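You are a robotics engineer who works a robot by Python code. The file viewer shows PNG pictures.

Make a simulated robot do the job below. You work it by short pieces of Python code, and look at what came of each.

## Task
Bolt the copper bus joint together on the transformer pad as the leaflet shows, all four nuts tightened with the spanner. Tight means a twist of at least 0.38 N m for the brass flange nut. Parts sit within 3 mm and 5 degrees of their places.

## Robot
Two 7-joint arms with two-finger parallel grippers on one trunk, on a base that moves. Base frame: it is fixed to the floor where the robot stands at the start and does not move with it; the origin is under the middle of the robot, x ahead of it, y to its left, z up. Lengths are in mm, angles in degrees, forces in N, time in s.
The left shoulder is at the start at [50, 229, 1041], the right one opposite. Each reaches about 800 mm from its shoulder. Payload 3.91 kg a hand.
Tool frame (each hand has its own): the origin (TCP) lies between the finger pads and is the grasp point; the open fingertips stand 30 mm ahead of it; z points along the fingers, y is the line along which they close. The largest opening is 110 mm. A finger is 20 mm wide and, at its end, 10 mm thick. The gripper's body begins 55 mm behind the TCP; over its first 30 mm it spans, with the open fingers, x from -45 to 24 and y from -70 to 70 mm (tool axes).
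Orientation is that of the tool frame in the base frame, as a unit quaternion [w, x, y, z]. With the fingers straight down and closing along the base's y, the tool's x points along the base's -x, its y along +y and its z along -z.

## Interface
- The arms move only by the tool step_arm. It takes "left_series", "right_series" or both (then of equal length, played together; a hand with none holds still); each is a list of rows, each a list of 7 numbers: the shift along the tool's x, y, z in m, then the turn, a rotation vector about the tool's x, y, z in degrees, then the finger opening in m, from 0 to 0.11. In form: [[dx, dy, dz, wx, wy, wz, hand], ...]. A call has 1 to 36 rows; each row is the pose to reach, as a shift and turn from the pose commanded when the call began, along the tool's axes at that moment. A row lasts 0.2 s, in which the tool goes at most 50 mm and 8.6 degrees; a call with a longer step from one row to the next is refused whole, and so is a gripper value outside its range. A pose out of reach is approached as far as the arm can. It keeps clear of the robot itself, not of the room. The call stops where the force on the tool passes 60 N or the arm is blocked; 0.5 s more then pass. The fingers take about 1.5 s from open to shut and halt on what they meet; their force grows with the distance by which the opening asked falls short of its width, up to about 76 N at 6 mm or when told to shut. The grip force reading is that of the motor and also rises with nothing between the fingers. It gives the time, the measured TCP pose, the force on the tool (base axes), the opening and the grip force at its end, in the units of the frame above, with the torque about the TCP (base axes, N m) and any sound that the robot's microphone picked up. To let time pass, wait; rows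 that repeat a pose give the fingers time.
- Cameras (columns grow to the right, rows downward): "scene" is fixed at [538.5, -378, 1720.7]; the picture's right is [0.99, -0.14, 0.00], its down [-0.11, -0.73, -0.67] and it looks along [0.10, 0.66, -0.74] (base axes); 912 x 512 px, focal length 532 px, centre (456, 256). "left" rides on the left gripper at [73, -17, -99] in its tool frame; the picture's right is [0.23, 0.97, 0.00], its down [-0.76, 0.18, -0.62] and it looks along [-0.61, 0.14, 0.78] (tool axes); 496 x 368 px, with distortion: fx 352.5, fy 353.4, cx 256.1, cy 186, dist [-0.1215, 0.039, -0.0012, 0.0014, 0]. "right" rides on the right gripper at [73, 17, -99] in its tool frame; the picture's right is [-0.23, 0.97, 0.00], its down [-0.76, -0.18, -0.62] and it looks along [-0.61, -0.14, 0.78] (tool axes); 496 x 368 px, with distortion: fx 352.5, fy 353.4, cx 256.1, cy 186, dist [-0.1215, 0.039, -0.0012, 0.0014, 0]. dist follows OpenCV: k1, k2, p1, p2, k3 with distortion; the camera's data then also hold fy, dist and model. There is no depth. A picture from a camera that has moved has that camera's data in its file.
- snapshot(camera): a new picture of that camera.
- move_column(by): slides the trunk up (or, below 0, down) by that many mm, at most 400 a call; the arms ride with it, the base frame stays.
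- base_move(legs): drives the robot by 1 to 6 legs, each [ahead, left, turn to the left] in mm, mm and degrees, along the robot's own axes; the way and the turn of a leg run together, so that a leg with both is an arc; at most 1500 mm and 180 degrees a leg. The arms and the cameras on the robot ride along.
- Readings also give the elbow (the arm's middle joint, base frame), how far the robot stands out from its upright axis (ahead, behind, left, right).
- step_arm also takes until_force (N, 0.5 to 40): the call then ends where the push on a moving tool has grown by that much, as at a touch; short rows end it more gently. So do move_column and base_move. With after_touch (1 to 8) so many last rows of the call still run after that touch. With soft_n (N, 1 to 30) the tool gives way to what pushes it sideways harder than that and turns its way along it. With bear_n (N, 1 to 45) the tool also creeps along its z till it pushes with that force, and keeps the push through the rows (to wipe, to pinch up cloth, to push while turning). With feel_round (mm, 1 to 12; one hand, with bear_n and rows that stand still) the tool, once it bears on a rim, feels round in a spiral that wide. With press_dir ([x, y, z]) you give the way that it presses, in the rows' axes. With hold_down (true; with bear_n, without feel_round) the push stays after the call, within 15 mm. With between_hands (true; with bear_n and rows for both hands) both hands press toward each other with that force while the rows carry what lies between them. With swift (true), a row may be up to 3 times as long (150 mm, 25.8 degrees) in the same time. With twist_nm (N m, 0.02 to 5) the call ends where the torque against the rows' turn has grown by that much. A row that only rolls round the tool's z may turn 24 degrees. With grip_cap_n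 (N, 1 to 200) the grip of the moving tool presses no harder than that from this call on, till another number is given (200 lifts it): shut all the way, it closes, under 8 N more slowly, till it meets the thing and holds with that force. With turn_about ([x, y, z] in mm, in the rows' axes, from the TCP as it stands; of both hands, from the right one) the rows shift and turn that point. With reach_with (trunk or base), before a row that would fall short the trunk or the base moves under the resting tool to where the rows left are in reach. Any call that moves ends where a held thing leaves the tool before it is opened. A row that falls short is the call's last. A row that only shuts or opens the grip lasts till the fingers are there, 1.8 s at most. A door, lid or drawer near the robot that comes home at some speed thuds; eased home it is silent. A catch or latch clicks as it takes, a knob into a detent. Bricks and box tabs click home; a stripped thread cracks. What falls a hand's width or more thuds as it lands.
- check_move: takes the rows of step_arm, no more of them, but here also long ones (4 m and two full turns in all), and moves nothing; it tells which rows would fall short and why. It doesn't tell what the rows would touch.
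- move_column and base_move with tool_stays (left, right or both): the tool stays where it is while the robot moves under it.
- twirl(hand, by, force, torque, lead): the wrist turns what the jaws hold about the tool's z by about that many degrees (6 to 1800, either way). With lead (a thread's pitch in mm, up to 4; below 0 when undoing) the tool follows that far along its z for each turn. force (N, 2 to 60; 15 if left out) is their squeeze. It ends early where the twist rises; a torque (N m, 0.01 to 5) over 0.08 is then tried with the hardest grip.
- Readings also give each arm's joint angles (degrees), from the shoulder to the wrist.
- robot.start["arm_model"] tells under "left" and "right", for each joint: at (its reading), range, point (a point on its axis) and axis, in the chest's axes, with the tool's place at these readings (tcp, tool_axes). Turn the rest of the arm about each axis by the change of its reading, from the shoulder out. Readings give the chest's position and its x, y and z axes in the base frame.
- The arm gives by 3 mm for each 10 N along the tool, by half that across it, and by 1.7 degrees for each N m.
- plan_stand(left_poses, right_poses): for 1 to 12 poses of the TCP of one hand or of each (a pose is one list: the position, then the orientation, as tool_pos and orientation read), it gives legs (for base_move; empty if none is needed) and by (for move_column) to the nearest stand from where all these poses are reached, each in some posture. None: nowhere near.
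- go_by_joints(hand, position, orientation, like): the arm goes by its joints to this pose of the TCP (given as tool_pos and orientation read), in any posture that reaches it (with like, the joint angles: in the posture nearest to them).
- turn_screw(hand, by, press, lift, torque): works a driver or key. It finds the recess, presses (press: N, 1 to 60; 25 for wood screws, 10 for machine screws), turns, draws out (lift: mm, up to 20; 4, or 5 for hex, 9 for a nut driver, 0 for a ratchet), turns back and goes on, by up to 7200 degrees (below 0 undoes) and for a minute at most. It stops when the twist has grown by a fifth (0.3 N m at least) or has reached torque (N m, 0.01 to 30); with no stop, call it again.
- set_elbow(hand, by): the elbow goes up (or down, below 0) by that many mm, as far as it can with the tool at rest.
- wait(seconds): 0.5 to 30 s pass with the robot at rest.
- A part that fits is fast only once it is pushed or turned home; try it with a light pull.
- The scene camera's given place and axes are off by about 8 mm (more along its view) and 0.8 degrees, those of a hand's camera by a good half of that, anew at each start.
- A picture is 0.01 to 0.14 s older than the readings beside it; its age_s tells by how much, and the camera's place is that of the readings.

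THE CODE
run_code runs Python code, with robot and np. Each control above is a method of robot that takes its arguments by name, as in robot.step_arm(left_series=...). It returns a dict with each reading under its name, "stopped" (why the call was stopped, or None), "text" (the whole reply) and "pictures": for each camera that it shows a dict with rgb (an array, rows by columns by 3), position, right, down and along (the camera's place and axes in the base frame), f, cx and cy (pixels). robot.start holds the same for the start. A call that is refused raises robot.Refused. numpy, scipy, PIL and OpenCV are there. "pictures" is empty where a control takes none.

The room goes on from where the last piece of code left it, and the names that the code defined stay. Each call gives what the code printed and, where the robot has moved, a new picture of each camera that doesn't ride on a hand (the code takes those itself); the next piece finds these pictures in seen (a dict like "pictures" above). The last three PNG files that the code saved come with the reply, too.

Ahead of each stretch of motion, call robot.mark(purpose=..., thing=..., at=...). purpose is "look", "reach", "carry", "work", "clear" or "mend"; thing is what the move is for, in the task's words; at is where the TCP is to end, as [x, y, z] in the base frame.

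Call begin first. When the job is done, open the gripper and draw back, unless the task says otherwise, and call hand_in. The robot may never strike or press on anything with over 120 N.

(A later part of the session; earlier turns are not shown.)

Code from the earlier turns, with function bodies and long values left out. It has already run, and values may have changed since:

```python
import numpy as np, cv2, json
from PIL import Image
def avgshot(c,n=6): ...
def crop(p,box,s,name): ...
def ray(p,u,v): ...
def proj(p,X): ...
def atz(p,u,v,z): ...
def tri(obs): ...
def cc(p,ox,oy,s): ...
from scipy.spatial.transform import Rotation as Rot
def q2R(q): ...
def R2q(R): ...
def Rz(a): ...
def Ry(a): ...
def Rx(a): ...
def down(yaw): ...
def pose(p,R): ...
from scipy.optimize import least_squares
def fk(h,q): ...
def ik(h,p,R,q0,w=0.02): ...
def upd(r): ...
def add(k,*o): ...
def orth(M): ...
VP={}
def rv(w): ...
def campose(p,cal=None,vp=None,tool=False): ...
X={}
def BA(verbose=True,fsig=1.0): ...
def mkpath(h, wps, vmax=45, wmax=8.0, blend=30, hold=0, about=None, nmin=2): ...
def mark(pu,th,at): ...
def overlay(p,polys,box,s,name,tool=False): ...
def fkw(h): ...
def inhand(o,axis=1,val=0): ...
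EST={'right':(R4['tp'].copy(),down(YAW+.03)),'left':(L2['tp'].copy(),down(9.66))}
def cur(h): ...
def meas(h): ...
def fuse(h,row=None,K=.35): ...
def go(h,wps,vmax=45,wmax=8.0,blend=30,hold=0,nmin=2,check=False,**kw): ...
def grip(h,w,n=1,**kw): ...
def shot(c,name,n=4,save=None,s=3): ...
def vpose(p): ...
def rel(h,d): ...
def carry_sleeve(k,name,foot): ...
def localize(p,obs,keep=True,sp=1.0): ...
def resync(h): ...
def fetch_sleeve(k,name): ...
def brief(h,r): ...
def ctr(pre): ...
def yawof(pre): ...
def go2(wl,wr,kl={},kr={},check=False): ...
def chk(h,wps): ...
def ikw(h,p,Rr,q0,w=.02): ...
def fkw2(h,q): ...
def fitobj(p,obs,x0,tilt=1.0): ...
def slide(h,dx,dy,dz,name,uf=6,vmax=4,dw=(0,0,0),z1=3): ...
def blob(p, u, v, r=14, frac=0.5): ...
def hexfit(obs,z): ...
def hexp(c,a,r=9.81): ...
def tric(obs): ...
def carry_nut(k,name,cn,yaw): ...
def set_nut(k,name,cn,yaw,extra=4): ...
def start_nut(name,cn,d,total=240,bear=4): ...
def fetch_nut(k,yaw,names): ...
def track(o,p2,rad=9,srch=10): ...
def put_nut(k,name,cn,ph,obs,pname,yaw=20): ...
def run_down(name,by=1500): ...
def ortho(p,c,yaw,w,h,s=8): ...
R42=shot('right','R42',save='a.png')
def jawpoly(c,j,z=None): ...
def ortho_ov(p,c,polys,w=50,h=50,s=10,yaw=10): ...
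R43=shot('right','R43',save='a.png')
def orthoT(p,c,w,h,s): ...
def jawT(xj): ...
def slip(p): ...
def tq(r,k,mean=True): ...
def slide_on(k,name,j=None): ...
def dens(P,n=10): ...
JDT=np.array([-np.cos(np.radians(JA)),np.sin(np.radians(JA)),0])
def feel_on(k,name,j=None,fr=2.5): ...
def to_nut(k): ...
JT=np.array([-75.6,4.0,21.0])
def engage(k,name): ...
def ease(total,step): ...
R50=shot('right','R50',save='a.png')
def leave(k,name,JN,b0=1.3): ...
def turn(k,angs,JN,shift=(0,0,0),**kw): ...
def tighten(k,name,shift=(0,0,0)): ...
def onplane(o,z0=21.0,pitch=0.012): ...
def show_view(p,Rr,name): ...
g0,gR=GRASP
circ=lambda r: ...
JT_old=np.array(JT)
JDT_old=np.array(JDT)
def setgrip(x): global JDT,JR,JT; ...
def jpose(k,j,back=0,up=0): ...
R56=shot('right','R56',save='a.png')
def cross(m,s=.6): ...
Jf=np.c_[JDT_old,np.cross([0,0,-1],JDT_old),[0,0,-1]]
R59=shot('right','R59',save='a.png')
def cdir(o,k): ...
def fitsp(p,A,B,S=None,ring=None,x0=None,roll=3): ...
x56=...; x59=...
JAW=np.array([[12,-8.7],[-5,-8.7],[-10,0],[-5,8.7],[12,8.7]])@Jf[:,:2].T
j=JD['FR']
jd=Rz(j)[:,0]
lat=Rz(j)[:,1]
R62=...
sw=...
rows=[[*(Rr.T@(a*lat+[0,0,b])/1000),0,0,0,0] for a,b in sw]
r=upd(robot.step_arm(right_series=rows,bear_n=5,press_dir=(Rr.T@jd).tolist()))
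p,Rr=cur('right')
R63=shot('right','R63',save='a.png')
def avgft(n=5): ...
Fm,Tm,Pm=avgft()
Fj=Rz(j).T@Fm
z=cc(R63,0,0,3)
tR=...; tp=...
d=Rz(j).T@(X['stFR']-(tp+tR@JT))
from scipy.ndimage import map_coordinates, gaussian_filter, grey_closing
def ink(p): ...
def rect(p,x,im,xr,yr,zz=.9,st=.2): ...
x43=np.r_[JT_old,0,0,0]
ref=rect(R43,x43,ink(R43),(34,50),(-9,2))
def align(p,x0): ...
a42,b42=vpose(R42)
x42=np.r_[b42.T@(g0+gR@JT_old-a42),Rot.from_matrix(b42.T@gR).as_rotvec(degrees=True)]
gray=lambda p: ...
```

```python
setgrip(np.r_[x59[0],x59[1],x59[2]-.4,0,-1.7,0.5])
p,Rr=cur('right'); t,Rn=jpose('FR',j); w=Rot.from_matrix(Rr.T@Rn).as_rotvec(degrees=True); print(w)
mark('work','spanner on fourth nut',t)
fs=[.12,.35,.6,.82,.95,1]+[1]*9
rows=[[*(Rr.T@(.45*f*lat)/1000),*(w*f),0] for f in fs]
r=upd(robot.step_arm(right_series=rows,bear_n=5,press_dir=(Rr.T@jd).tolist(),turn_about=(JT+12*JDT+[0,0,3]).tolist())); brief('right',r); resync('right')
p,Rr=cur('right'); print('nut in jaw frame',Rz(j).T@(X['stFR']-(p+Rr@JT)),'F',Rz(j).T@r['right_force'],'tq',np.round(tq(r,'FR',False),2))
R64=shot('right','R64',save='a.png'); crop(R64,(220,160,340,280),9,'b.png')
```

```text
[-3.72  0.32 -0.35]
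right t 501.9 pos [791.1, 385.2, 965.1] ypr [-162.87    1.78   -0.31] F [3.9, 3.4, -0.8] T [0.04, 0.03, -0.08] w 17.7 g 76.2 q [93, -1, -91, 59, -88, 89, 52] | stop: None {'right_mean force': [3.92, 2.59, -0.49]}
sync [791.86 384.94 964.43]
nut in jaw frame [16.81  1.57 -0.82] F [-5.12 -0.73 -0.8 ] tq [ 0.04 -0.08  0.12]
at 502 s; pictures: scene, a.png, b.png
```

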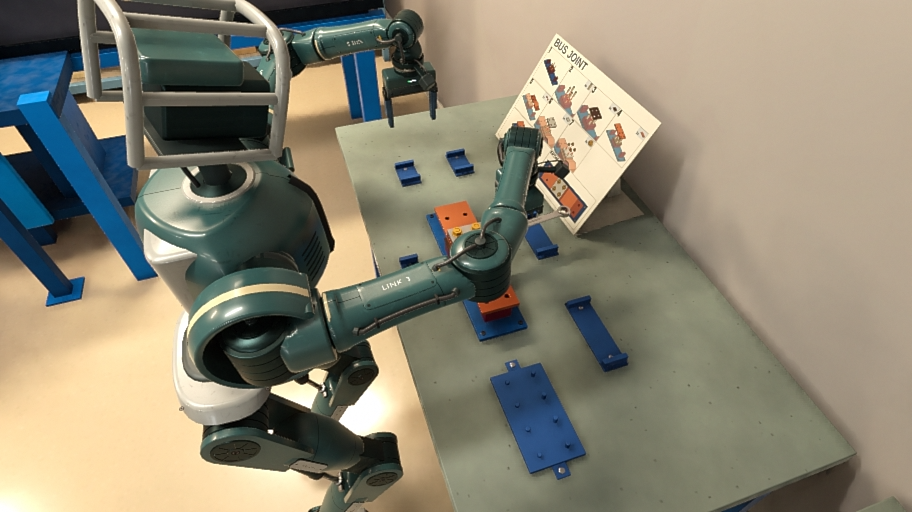

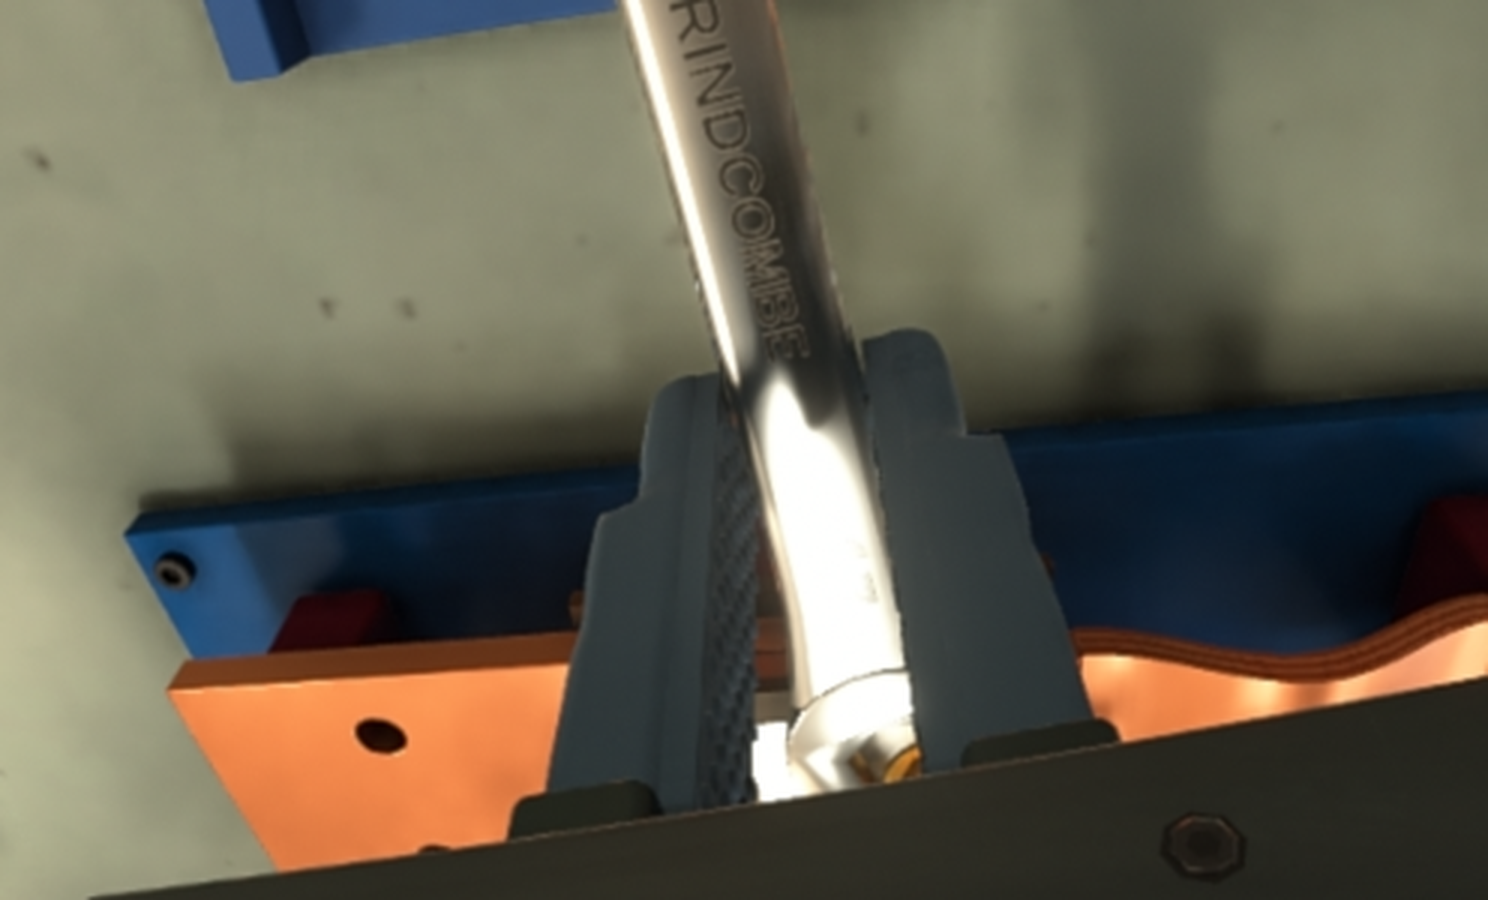

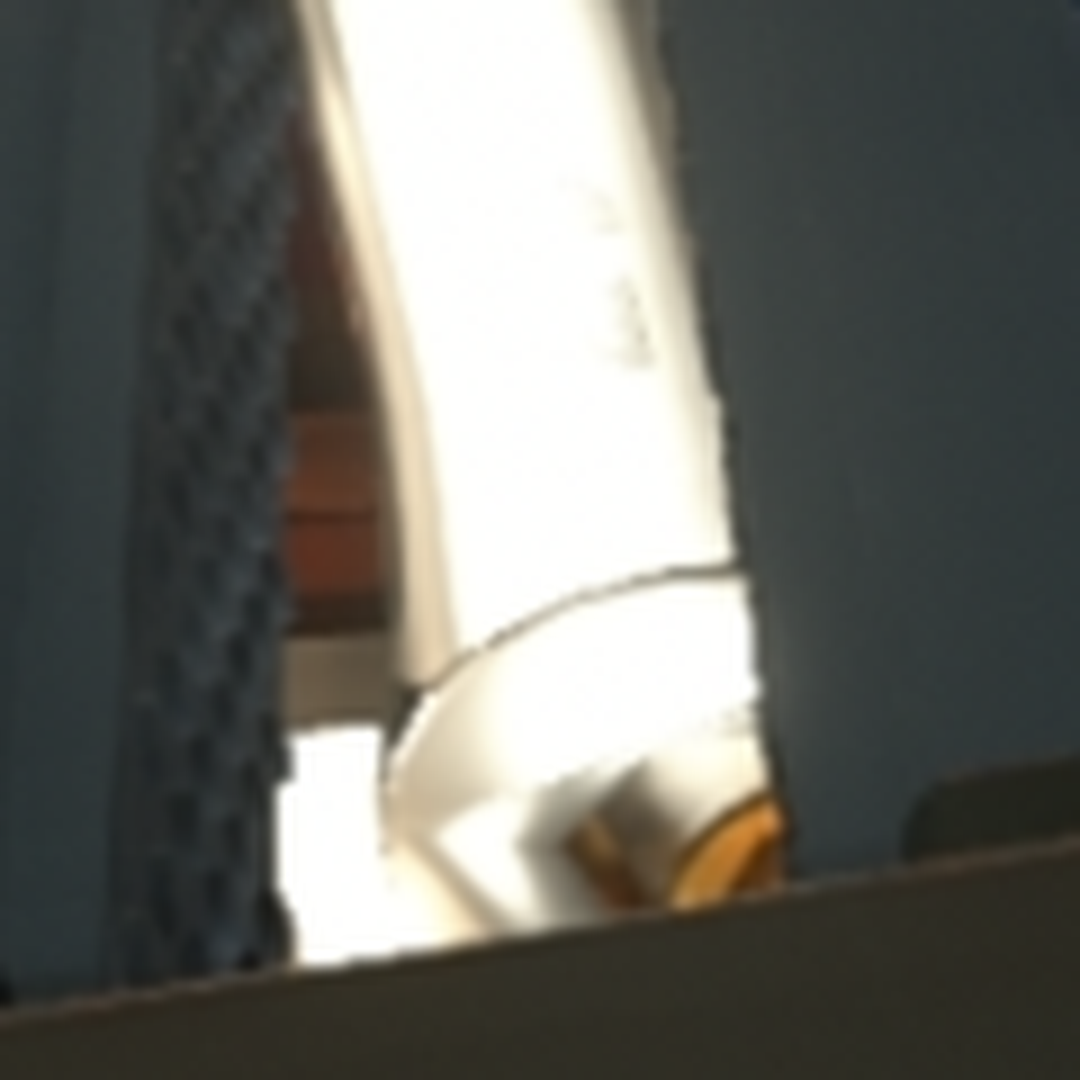

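```python
z=cc(R64,0,0,3)
tp,tR=localize(R64,[('scrFL2',z(172,571)),('phF2',z(381,736)),('pbFL2',z(166,689))],keep=False,sp=.5)
d=Rz(j).T@(X['stFR']-(tp+tR@JT)); print(tp,d, np.degrees(np.arctan2(*(tR@JDT)[1::-1])))
overlay(R64,[(JAW@JR.T+JT)@tR.T+tp,np.r_[X['stFR'][:2],935.]+circ(11.5),hexp(X['stFR']-[0,0,8],33),((JAW+[0,0,6.])@JR.T+JT)@tR.T+tp],(275,228,330,278),20,'a.png')
# earlier, successful entries for comparison
ims=[]
for n in range(44,54):
    pp=globals()['R%d'%n]; a,b=vpose(pp); s=a+b@JT_old; k=min(['FL','NR','NL'],key=lambda k:np.linalg.norm(X['st'+k]-s-8*b@JDT_old)); jj=np.degrees(np.arctan2(*(b@JDT_old)[1::-1]))
    print(n,k,round(jj,1),Rz(jj).T@(X['st'+k]-s),pp['name'] in VP)
    crop(pp,(255,215,315,270),5,'b.png'); ims.append(np.array(Image.open('b.png')))
Image.fromarray(np.vstack([np.hstack(ims[:5]),np.hstack(ims[5:])])).save('b.png')
x42c=x42+[-1,-2.5,0,0,0,-1.]
Image.fromarray(np.uint8(np.clip(rect(R42,x42c,gray(R42),(-22,30),(-26,26),zz=0,st=.05),0,255))).save('c.png')
```

```text
loc [-0.01 -0.47 -0.42 -0.01 -0.01  0.03] res px [-0.2  0.2  0.1 -0.4  0.3  0.1]
[791.95 384.44 963.93] [16.6   1.06 -0.31] -147.32850147149998
44 FL -64.1 [22.86  0.12  0.36] True
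45 FL -64.4 [18.26  0.3   0.56] True
46 FL -65.0 [0.02 0.07 0.43] True
47 FL -103.7 [-0.1  -0.7   0.13] False
48 NR 49.7 [26.01  1.07 -0.71] True
49 NR 49.7 [-0.05 -0.73 -0.37] False
50 NR 10.8 [-0.62 -0.11  0.24] False
51 NL -8.4 [22.09 -1.33  1.54] True
52 NL -8.4 [ 1.51  0.44 -2.02] False
53 NL -49.4 [-0.03  0.45 -1.07] False
at 502 s; pictures: a.png, b.png, c.png
```

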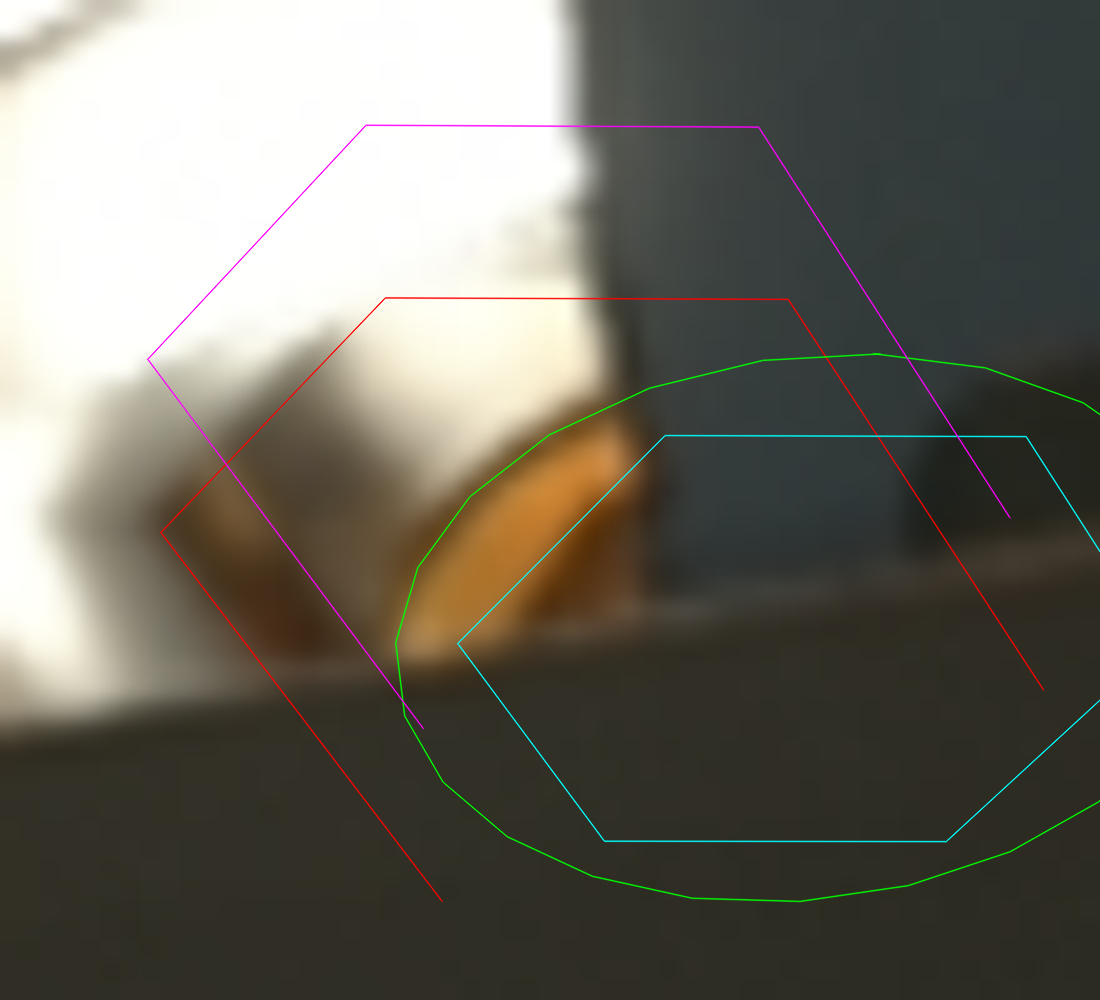

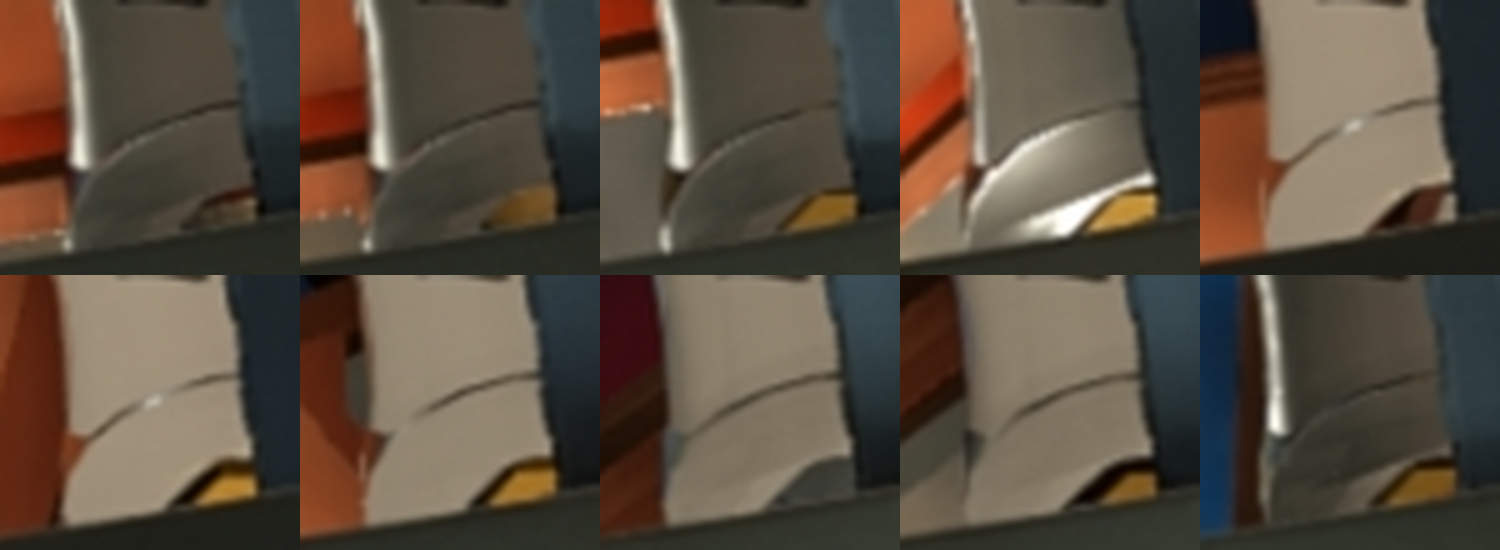

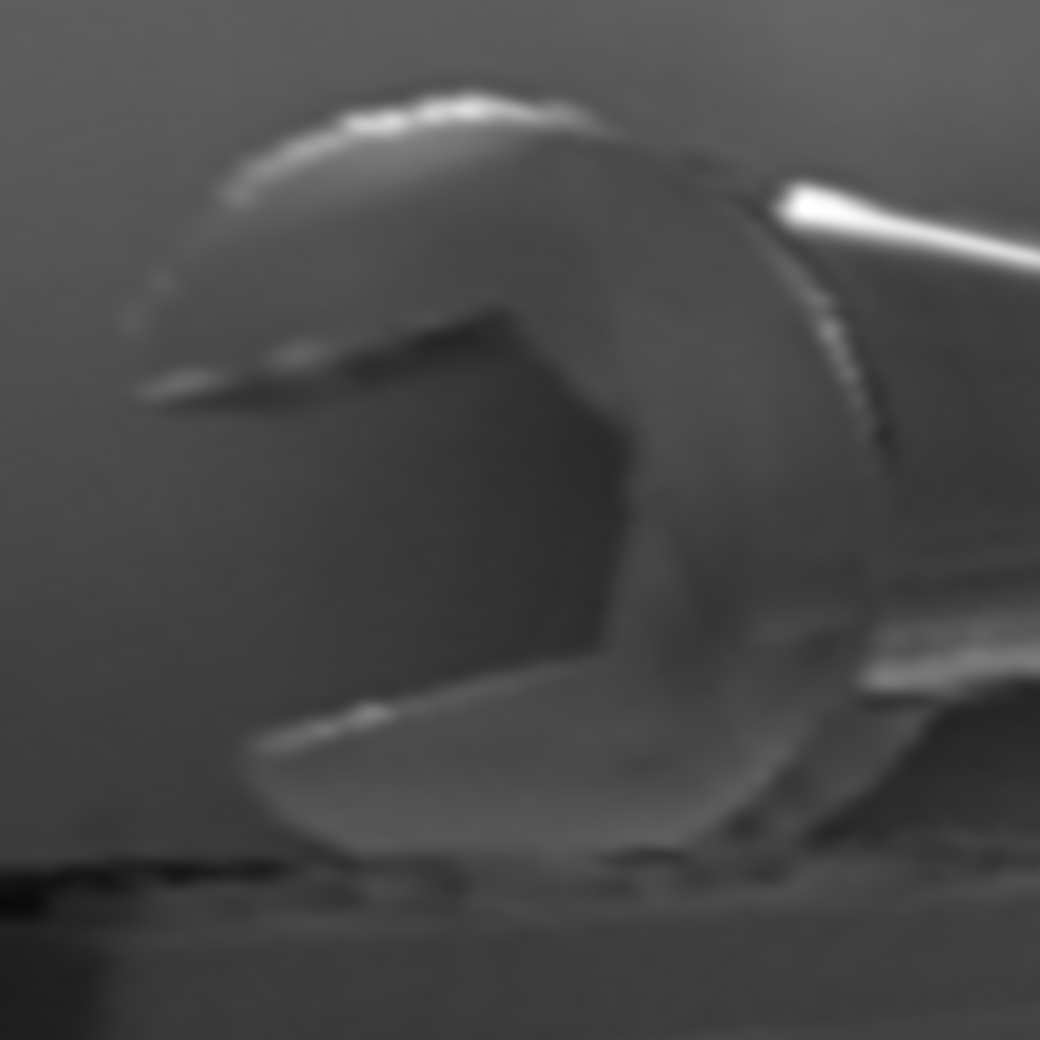

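```python
Fm,Tm,Pm=avgft(6)
Fj=Rz(j).T@Fm; print('F jaw',Fj,'T jaw',(Rz(j).T@Tm).round(3).tolist(),Pm)
print('pred Tz left',.0763*Fj[1]+.0232*Fj[0],'right',.0763*Fj[1]+.0058*Fj[0])
```

```text
[[ 4.05  2.85 -0.14]
 [ 3.56  2.86  0.14]
 [ 4.02  2.74 -0.2 ]
 [ 3.91  2.48  0.05]
 [ 3.93  2.78 -0.42]
 [ 4.13  2.74 -0.02]] [[ 0.07  0.01 -0.08]
 [ 0.05  0.05 -0.1 ]
 [ 0.05  0.04 -0.12]
 [ 0.06  0.02 -0.04]
 [ 0.07 -0.01 -0.11]
 [ 0.05  0.02 -0.12]]
F jaw [-4.79 -0.16 -0.1 ] T jaw [-0.061, 0.014, -0.095] [791.1 385.2 965. ]
pred Tz left -0.12316151940198898 right -0.0397809005664123
at 505 s; pictures: scene
```

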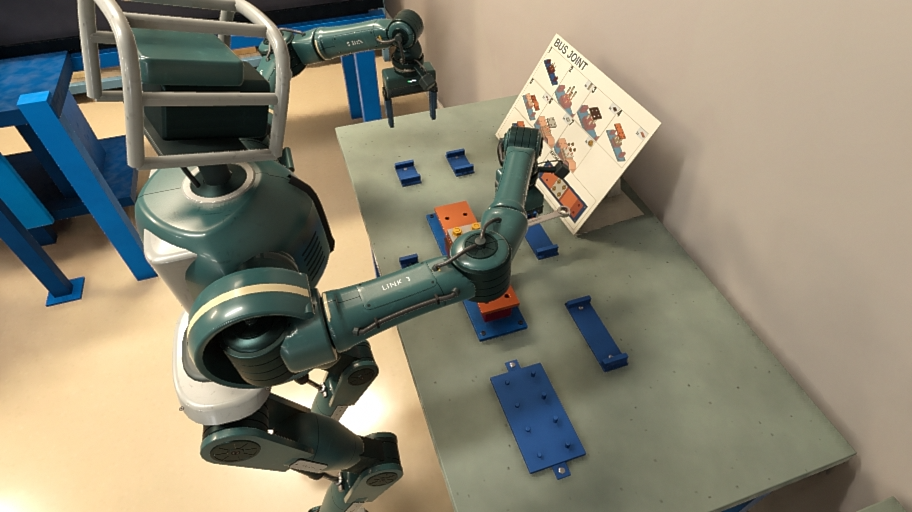

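```python
p,Rr=cur('right'); up=Rr.T@[0,0,1.]
j=-142.6; jd=Rz(j)[:,0]; lat=Rz(j)[:,1]
mark('work','spanner on fourth nut',jpose('FR',j)[0])
an=[.5,1.2,1.9,2.5,3.0,3.5,3.9,4.3,4.6,4.8]+[4.8]*6
rows=[[0,0,0,*(up*a),0] for a in an]
r=upd(robot.step_arm(right_series=rows,bear_n=6,press_dir=(Rr.T@Rz(-145)[:,0]).tolist(),turn_about=(JT+13.5*JDT+[0,0,3]).tolist())); brief('right',r); resync('right')
p,Rr=cur('right'); print('nut in jaw frame',Rz(j).T@(X['stFR']-(p+Rr@JT)),'F',Rz(j).T@r['right_mean force'],'tq',np.round(tq(r,'FR'),2))
R65=shot('right','R65',save='a.png'); crop(R65,(220,160,340,280),9,'b.png')
```

```text
right t 508.4 pos [789.2, 390.0, 963.3] ypr [-158.1     1.66   -0.15] F [4.4, 2.9, -1.1] T [0.06, -0.11, -0.13] w 17.7 g 75.5 q [93, -2, -91, 58, -88, 89, 47] | stop: None {'right_mean force': [4.75, 3.85, -1.11]}
sync [789.3  390.57 963.58]
nut in jaw frame [16.84  1.14 -0.12] F [-6.11 -0.17 -1.11] tq [-0.04 -0.13  0.09]
at 508 s; pictures: scene, a.png, b.png
```

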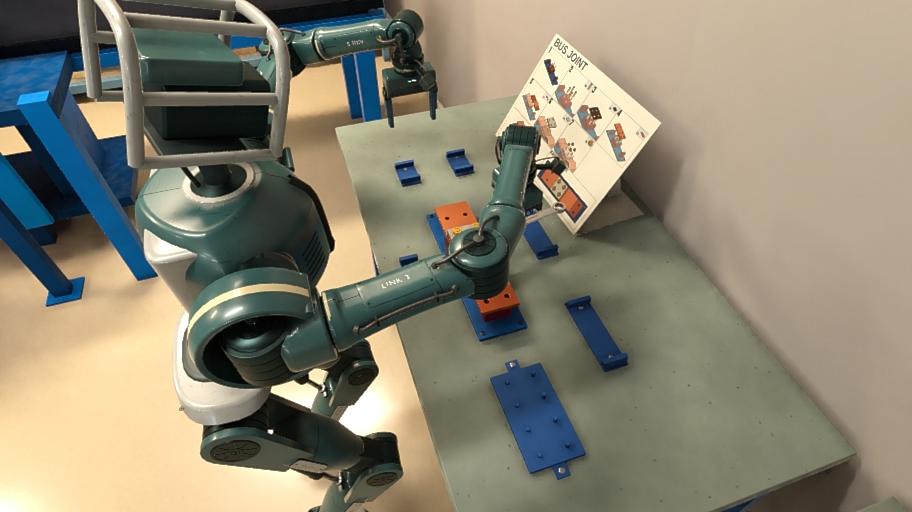

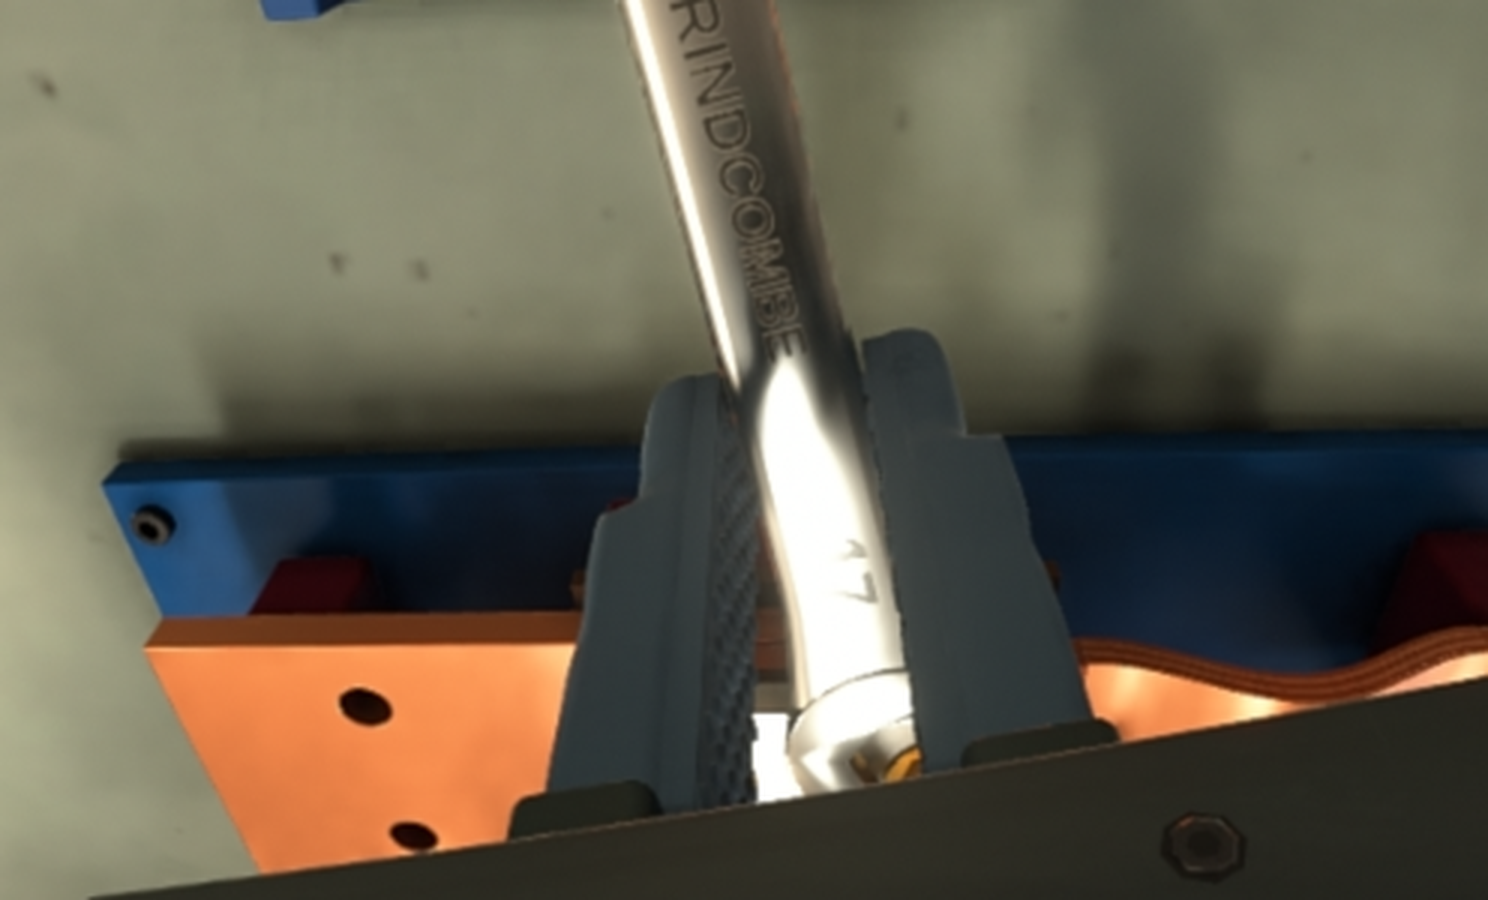

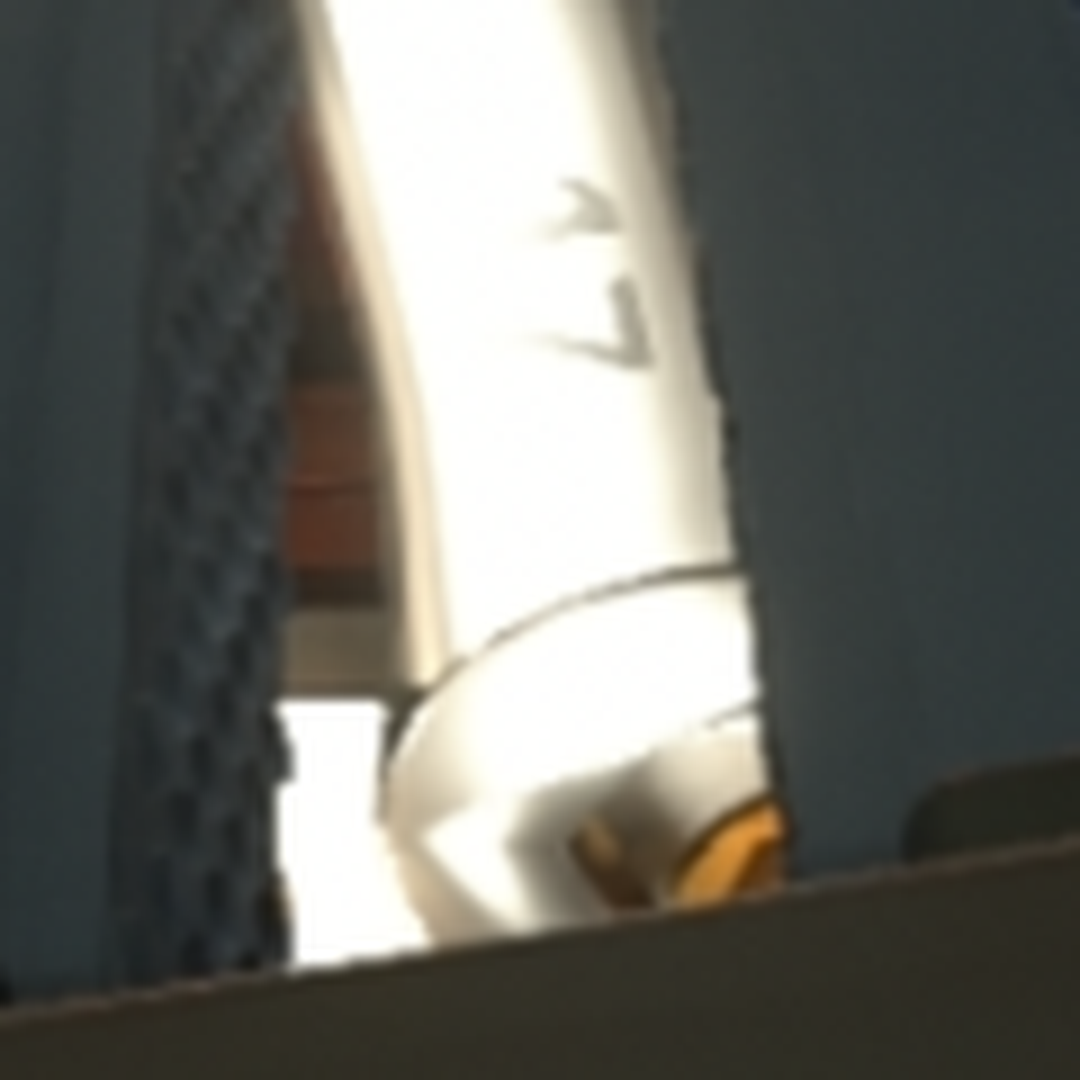

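```python
z=cc(R65,0,0,3)
tp,tR=localize(R65,[('scrFL2',z(150,526)),('phF2',z(366,707)),('pbFL2',z(144,647)),('phN2',z(414,837))],keep=False,sp=.5)
d=Rz(j).T@(X['stFR']-(tp+tR@JT)); print(tp,d, np.degrees(np.arctan2(*(tR@JDT)[1::-1])))
R65b=shot('right','R65',n=12); R65b['tp'],R65b['tR']=R65['tp'],R65['tR']; EST['right']=(tp,tR)
def top(p,zz,half=14,st=.04):
    a=np.arange(-half,half,st); xs,ys=np.meshgrid(a,-a); W=np.c_[xs.ravel()+X['stFR'][0]+3,ys.ravel()+X['stFR'][1]+6,np.full(xs.size,zz)]
    uv=proj(campose(p),W).astype(np.float32).reshape(len(a),len(a),2); im=cv2.remap(p['rgb'],uv[...,0],uv[...,1],cv2.INTER_CUBIC)
    for ang,col in [(33,(0,255,255))]:
        H=hexp(X['stFR'],ang)[:,:2]-X['stFR'][:2]-[3,6]; cv2.polylines(im,[np.int32(np.c_[(H[:,0]+half)/st,(half-H[:,1])/st])],False,col,1,cv2.LINE_AA)
    return im
Image.fromarray(np.vstack([np.hstack([top(R62,935.),top(R63,935.)]),np.hstack([top(R64,935.),top(R65b,935.)])])).save('a.png')
S65=shot('scene','S65'); crop(S65,(440,205,520,265),12,'b.png')
```

```text
loc [ 0.25 -0.23 -0.25 -0.01 -0.02  0.  ] res px [-0.1 -0.1 -0.  -0.1  0.1 -0.   0.2  0. ]
[789.56 390.4  963.36] [16.94  0.84  0.12] -142.59557480137255
at 508 s; pictures: a.png, b.png
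```

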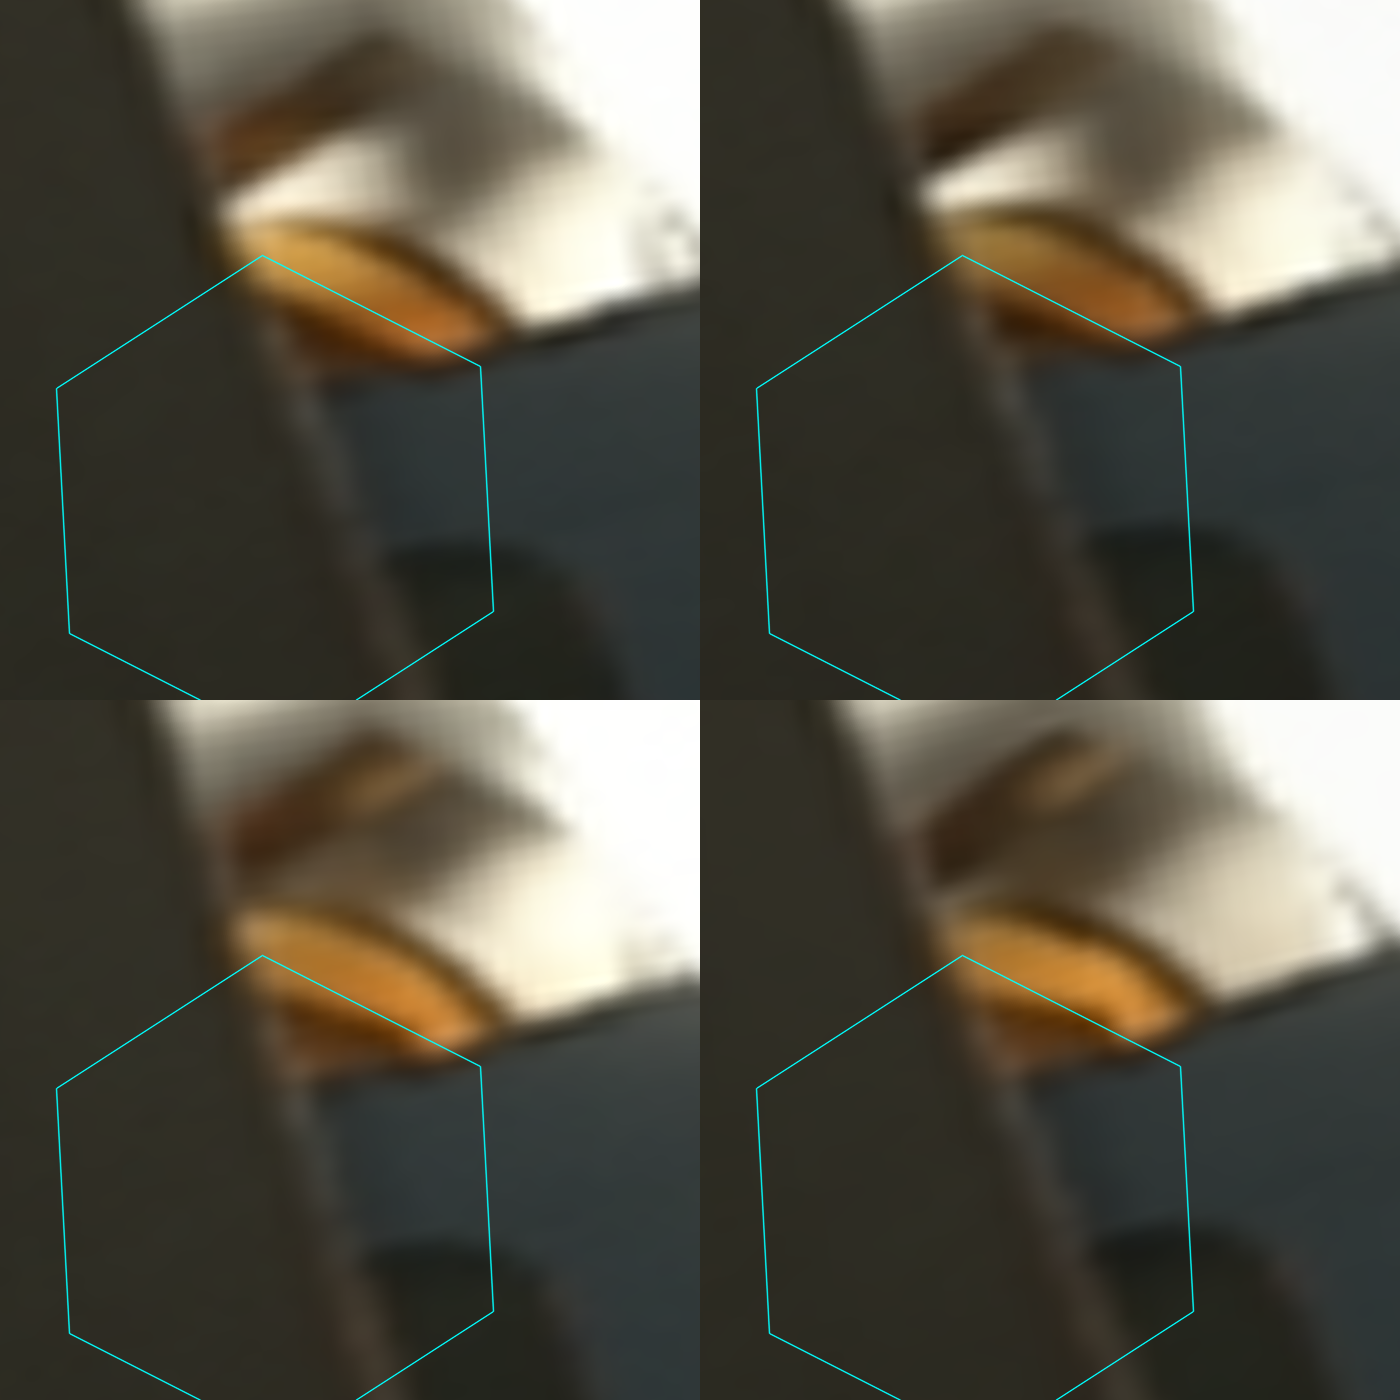

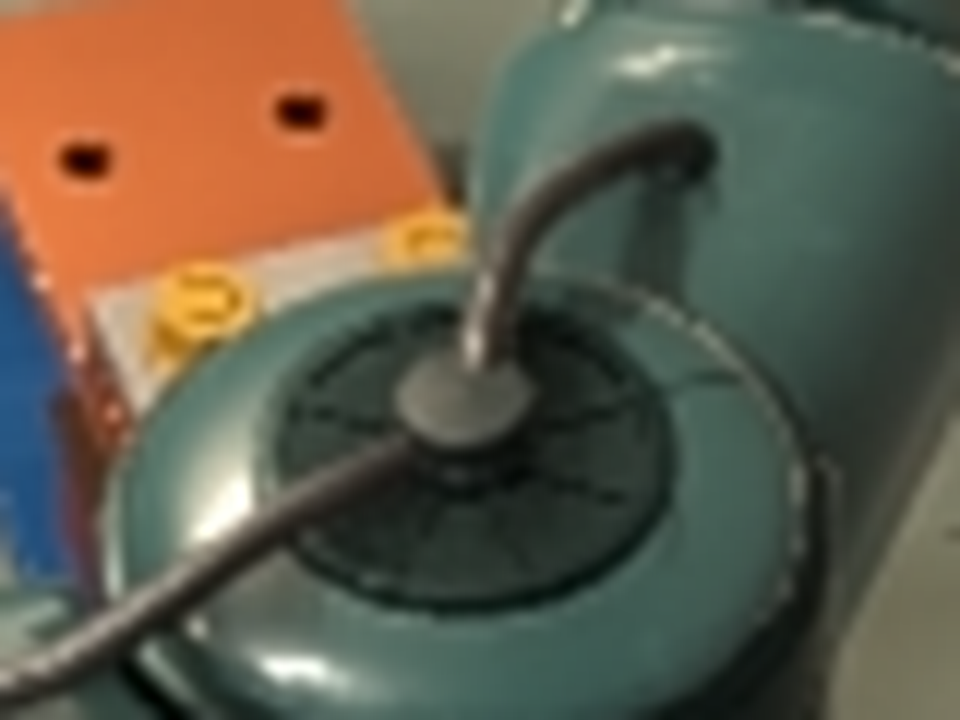

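```python
p,Rr=cur('right'); up=Rr.T@[0,0,1.]
LT=JT+JR@(Jf@[13.5,-8.7,-3])
mark('work','spanner on fourth nut',jpose('FR',-137)[0])
seq=[(.7,0,0),(1.3,0,.6),(1.4,0,2),(1.4,-.05,3.6),(1.4,-.25,4.9),(1.35,-.5,5.4)]
rows=[[*(Rr.T@(-b*jd+l*lat)/1000),*(up*a),0] for b,l,a in seq]
r=upd(robot.step_arm(right_series=rows,turn_about=LT.tolist())); brief('right',r); resync('right')
j=-137.2; jd=Rz(j)[:,0]; lat=Rz(j)[:,1]
p,Rr=cur('right'); print('nut in jaw frame',Rz(j).T@(X['stFR']-(p+Rr@JT)),'F',Rz(j).T@r['right_force'])
R66=shot('right','R66',n=8,save='a.png'); Image.fromarray(top(R66,935.)).save('b.png')
```

```text
right t 510.3 pos [784.9, 397.2, 963.1] ypr [-152.23    1.53    0.02] F [1.3, -0.6, -1.6] T [-0.05, 0.03, 0.14] w 17.7 g 75.9 q [93, -3, -91, 56, -88, 89, 41] | stop: None {}
sync [786.07 396.99 963.64]
nut in jaw frame [17.11  0.11 -0.33] F [-0.55  1.32 -1.6 ]
at 510 s; pictures: scene, a.png, b.png
```

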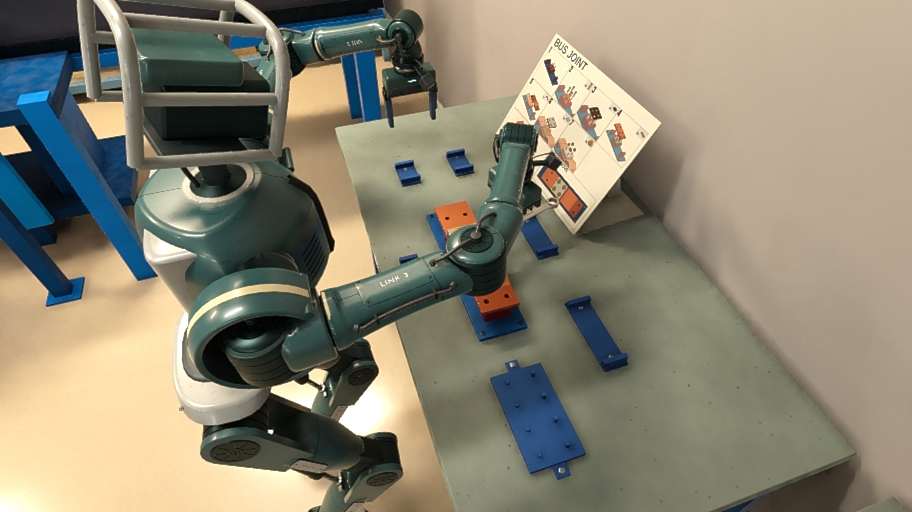

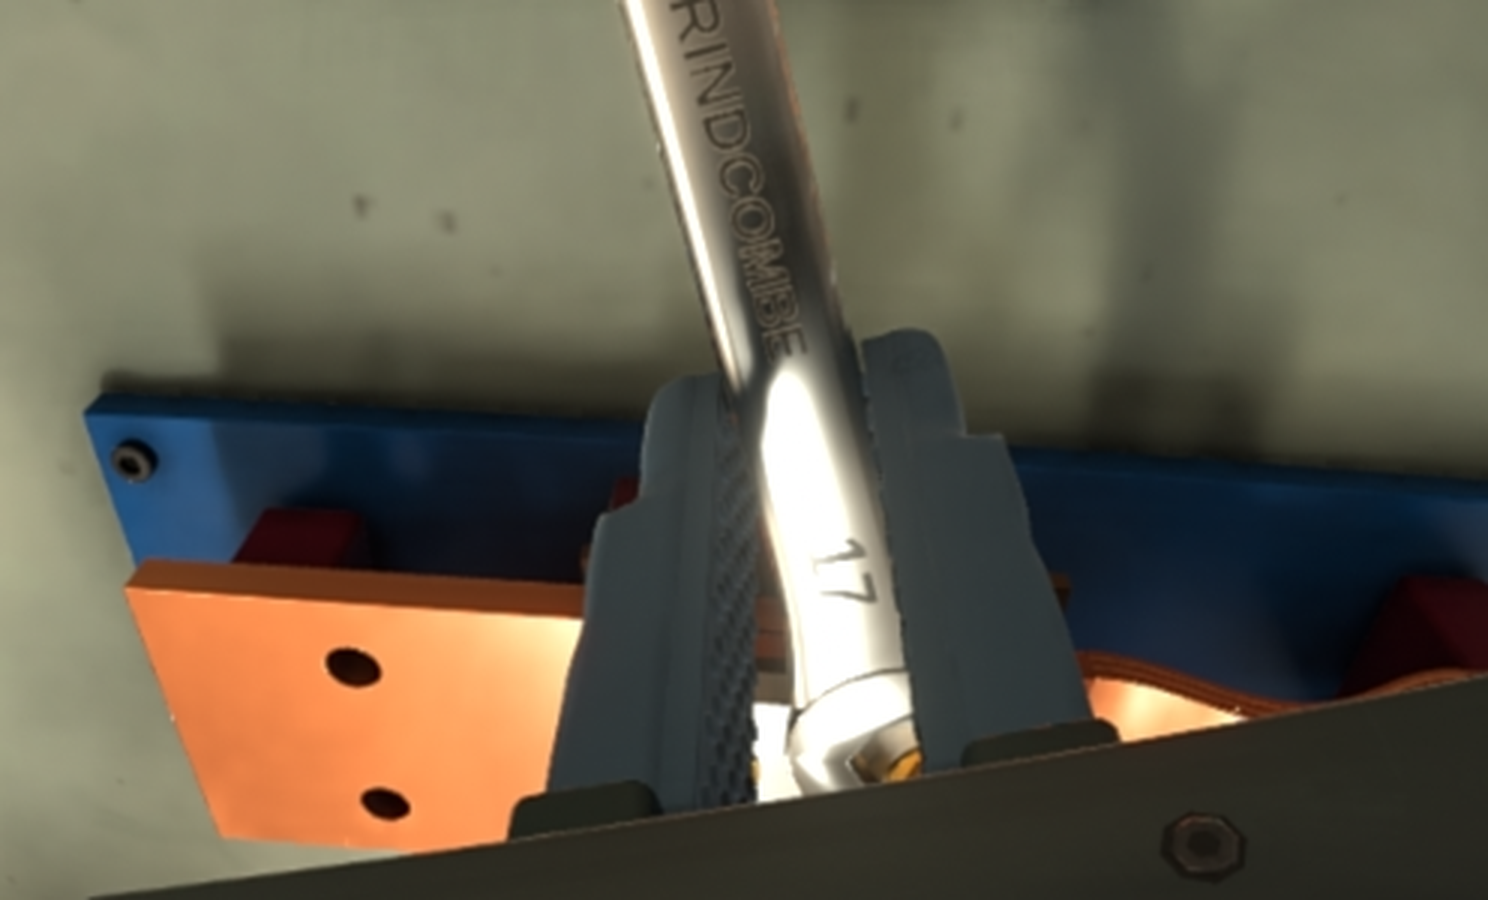

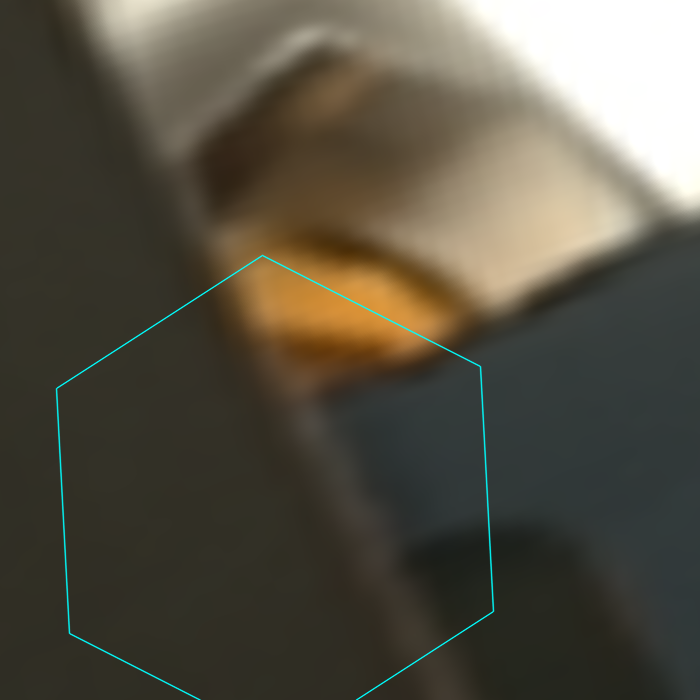

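```python
p,Rr=cur('right'); t=p+19.3*Rz(-133)[:,0]
mark('work','spanner on fourth nut',t)
r=go('right',[(t,None,None)],vmax=2.5,until_force=7,hold=1); resync('right')
p,Rr=cur('right'); j=np.degrees(np.arctan2(*(Rr@JDT)[1::-1])); print(j,'nut in jaw frame',Rz(j).T@(X['stFR']-(p+Rr@JT)),'F',Rz(j).T@r['right_force'],'tq',np.round(tq(r,'FR'),2))
R67=shot('right','R67',n=8,save='a.png'); crop(R67,(220,160,340,280),9,'b.png')
```

```text
right t 511.7 pos [783.9, 395.4, 964.4] ypr [-151.98    1.89   -0.  ] F [1.9, -1.6, -0.1] T [-0.09, -0.01, 0.16] w 17.7 g 75.5 q [93, -2, -91, 58, -88, 89, 42] | stop: stopped in row 4 (right hand): the force on the tool changed by as much as was asked; the commanded pose now lies on the row's line, as far along as the tool got {}
sync [783.98 395.71 963.82]
-136.48294444025126 nut in jaw frame [14.77  0.11 -0.11] F [-0.28  2.47 -0.1 ] tq [-0.03  0.16 -0.19]
at 512 s; pictures: scene, a.png, b.png
```

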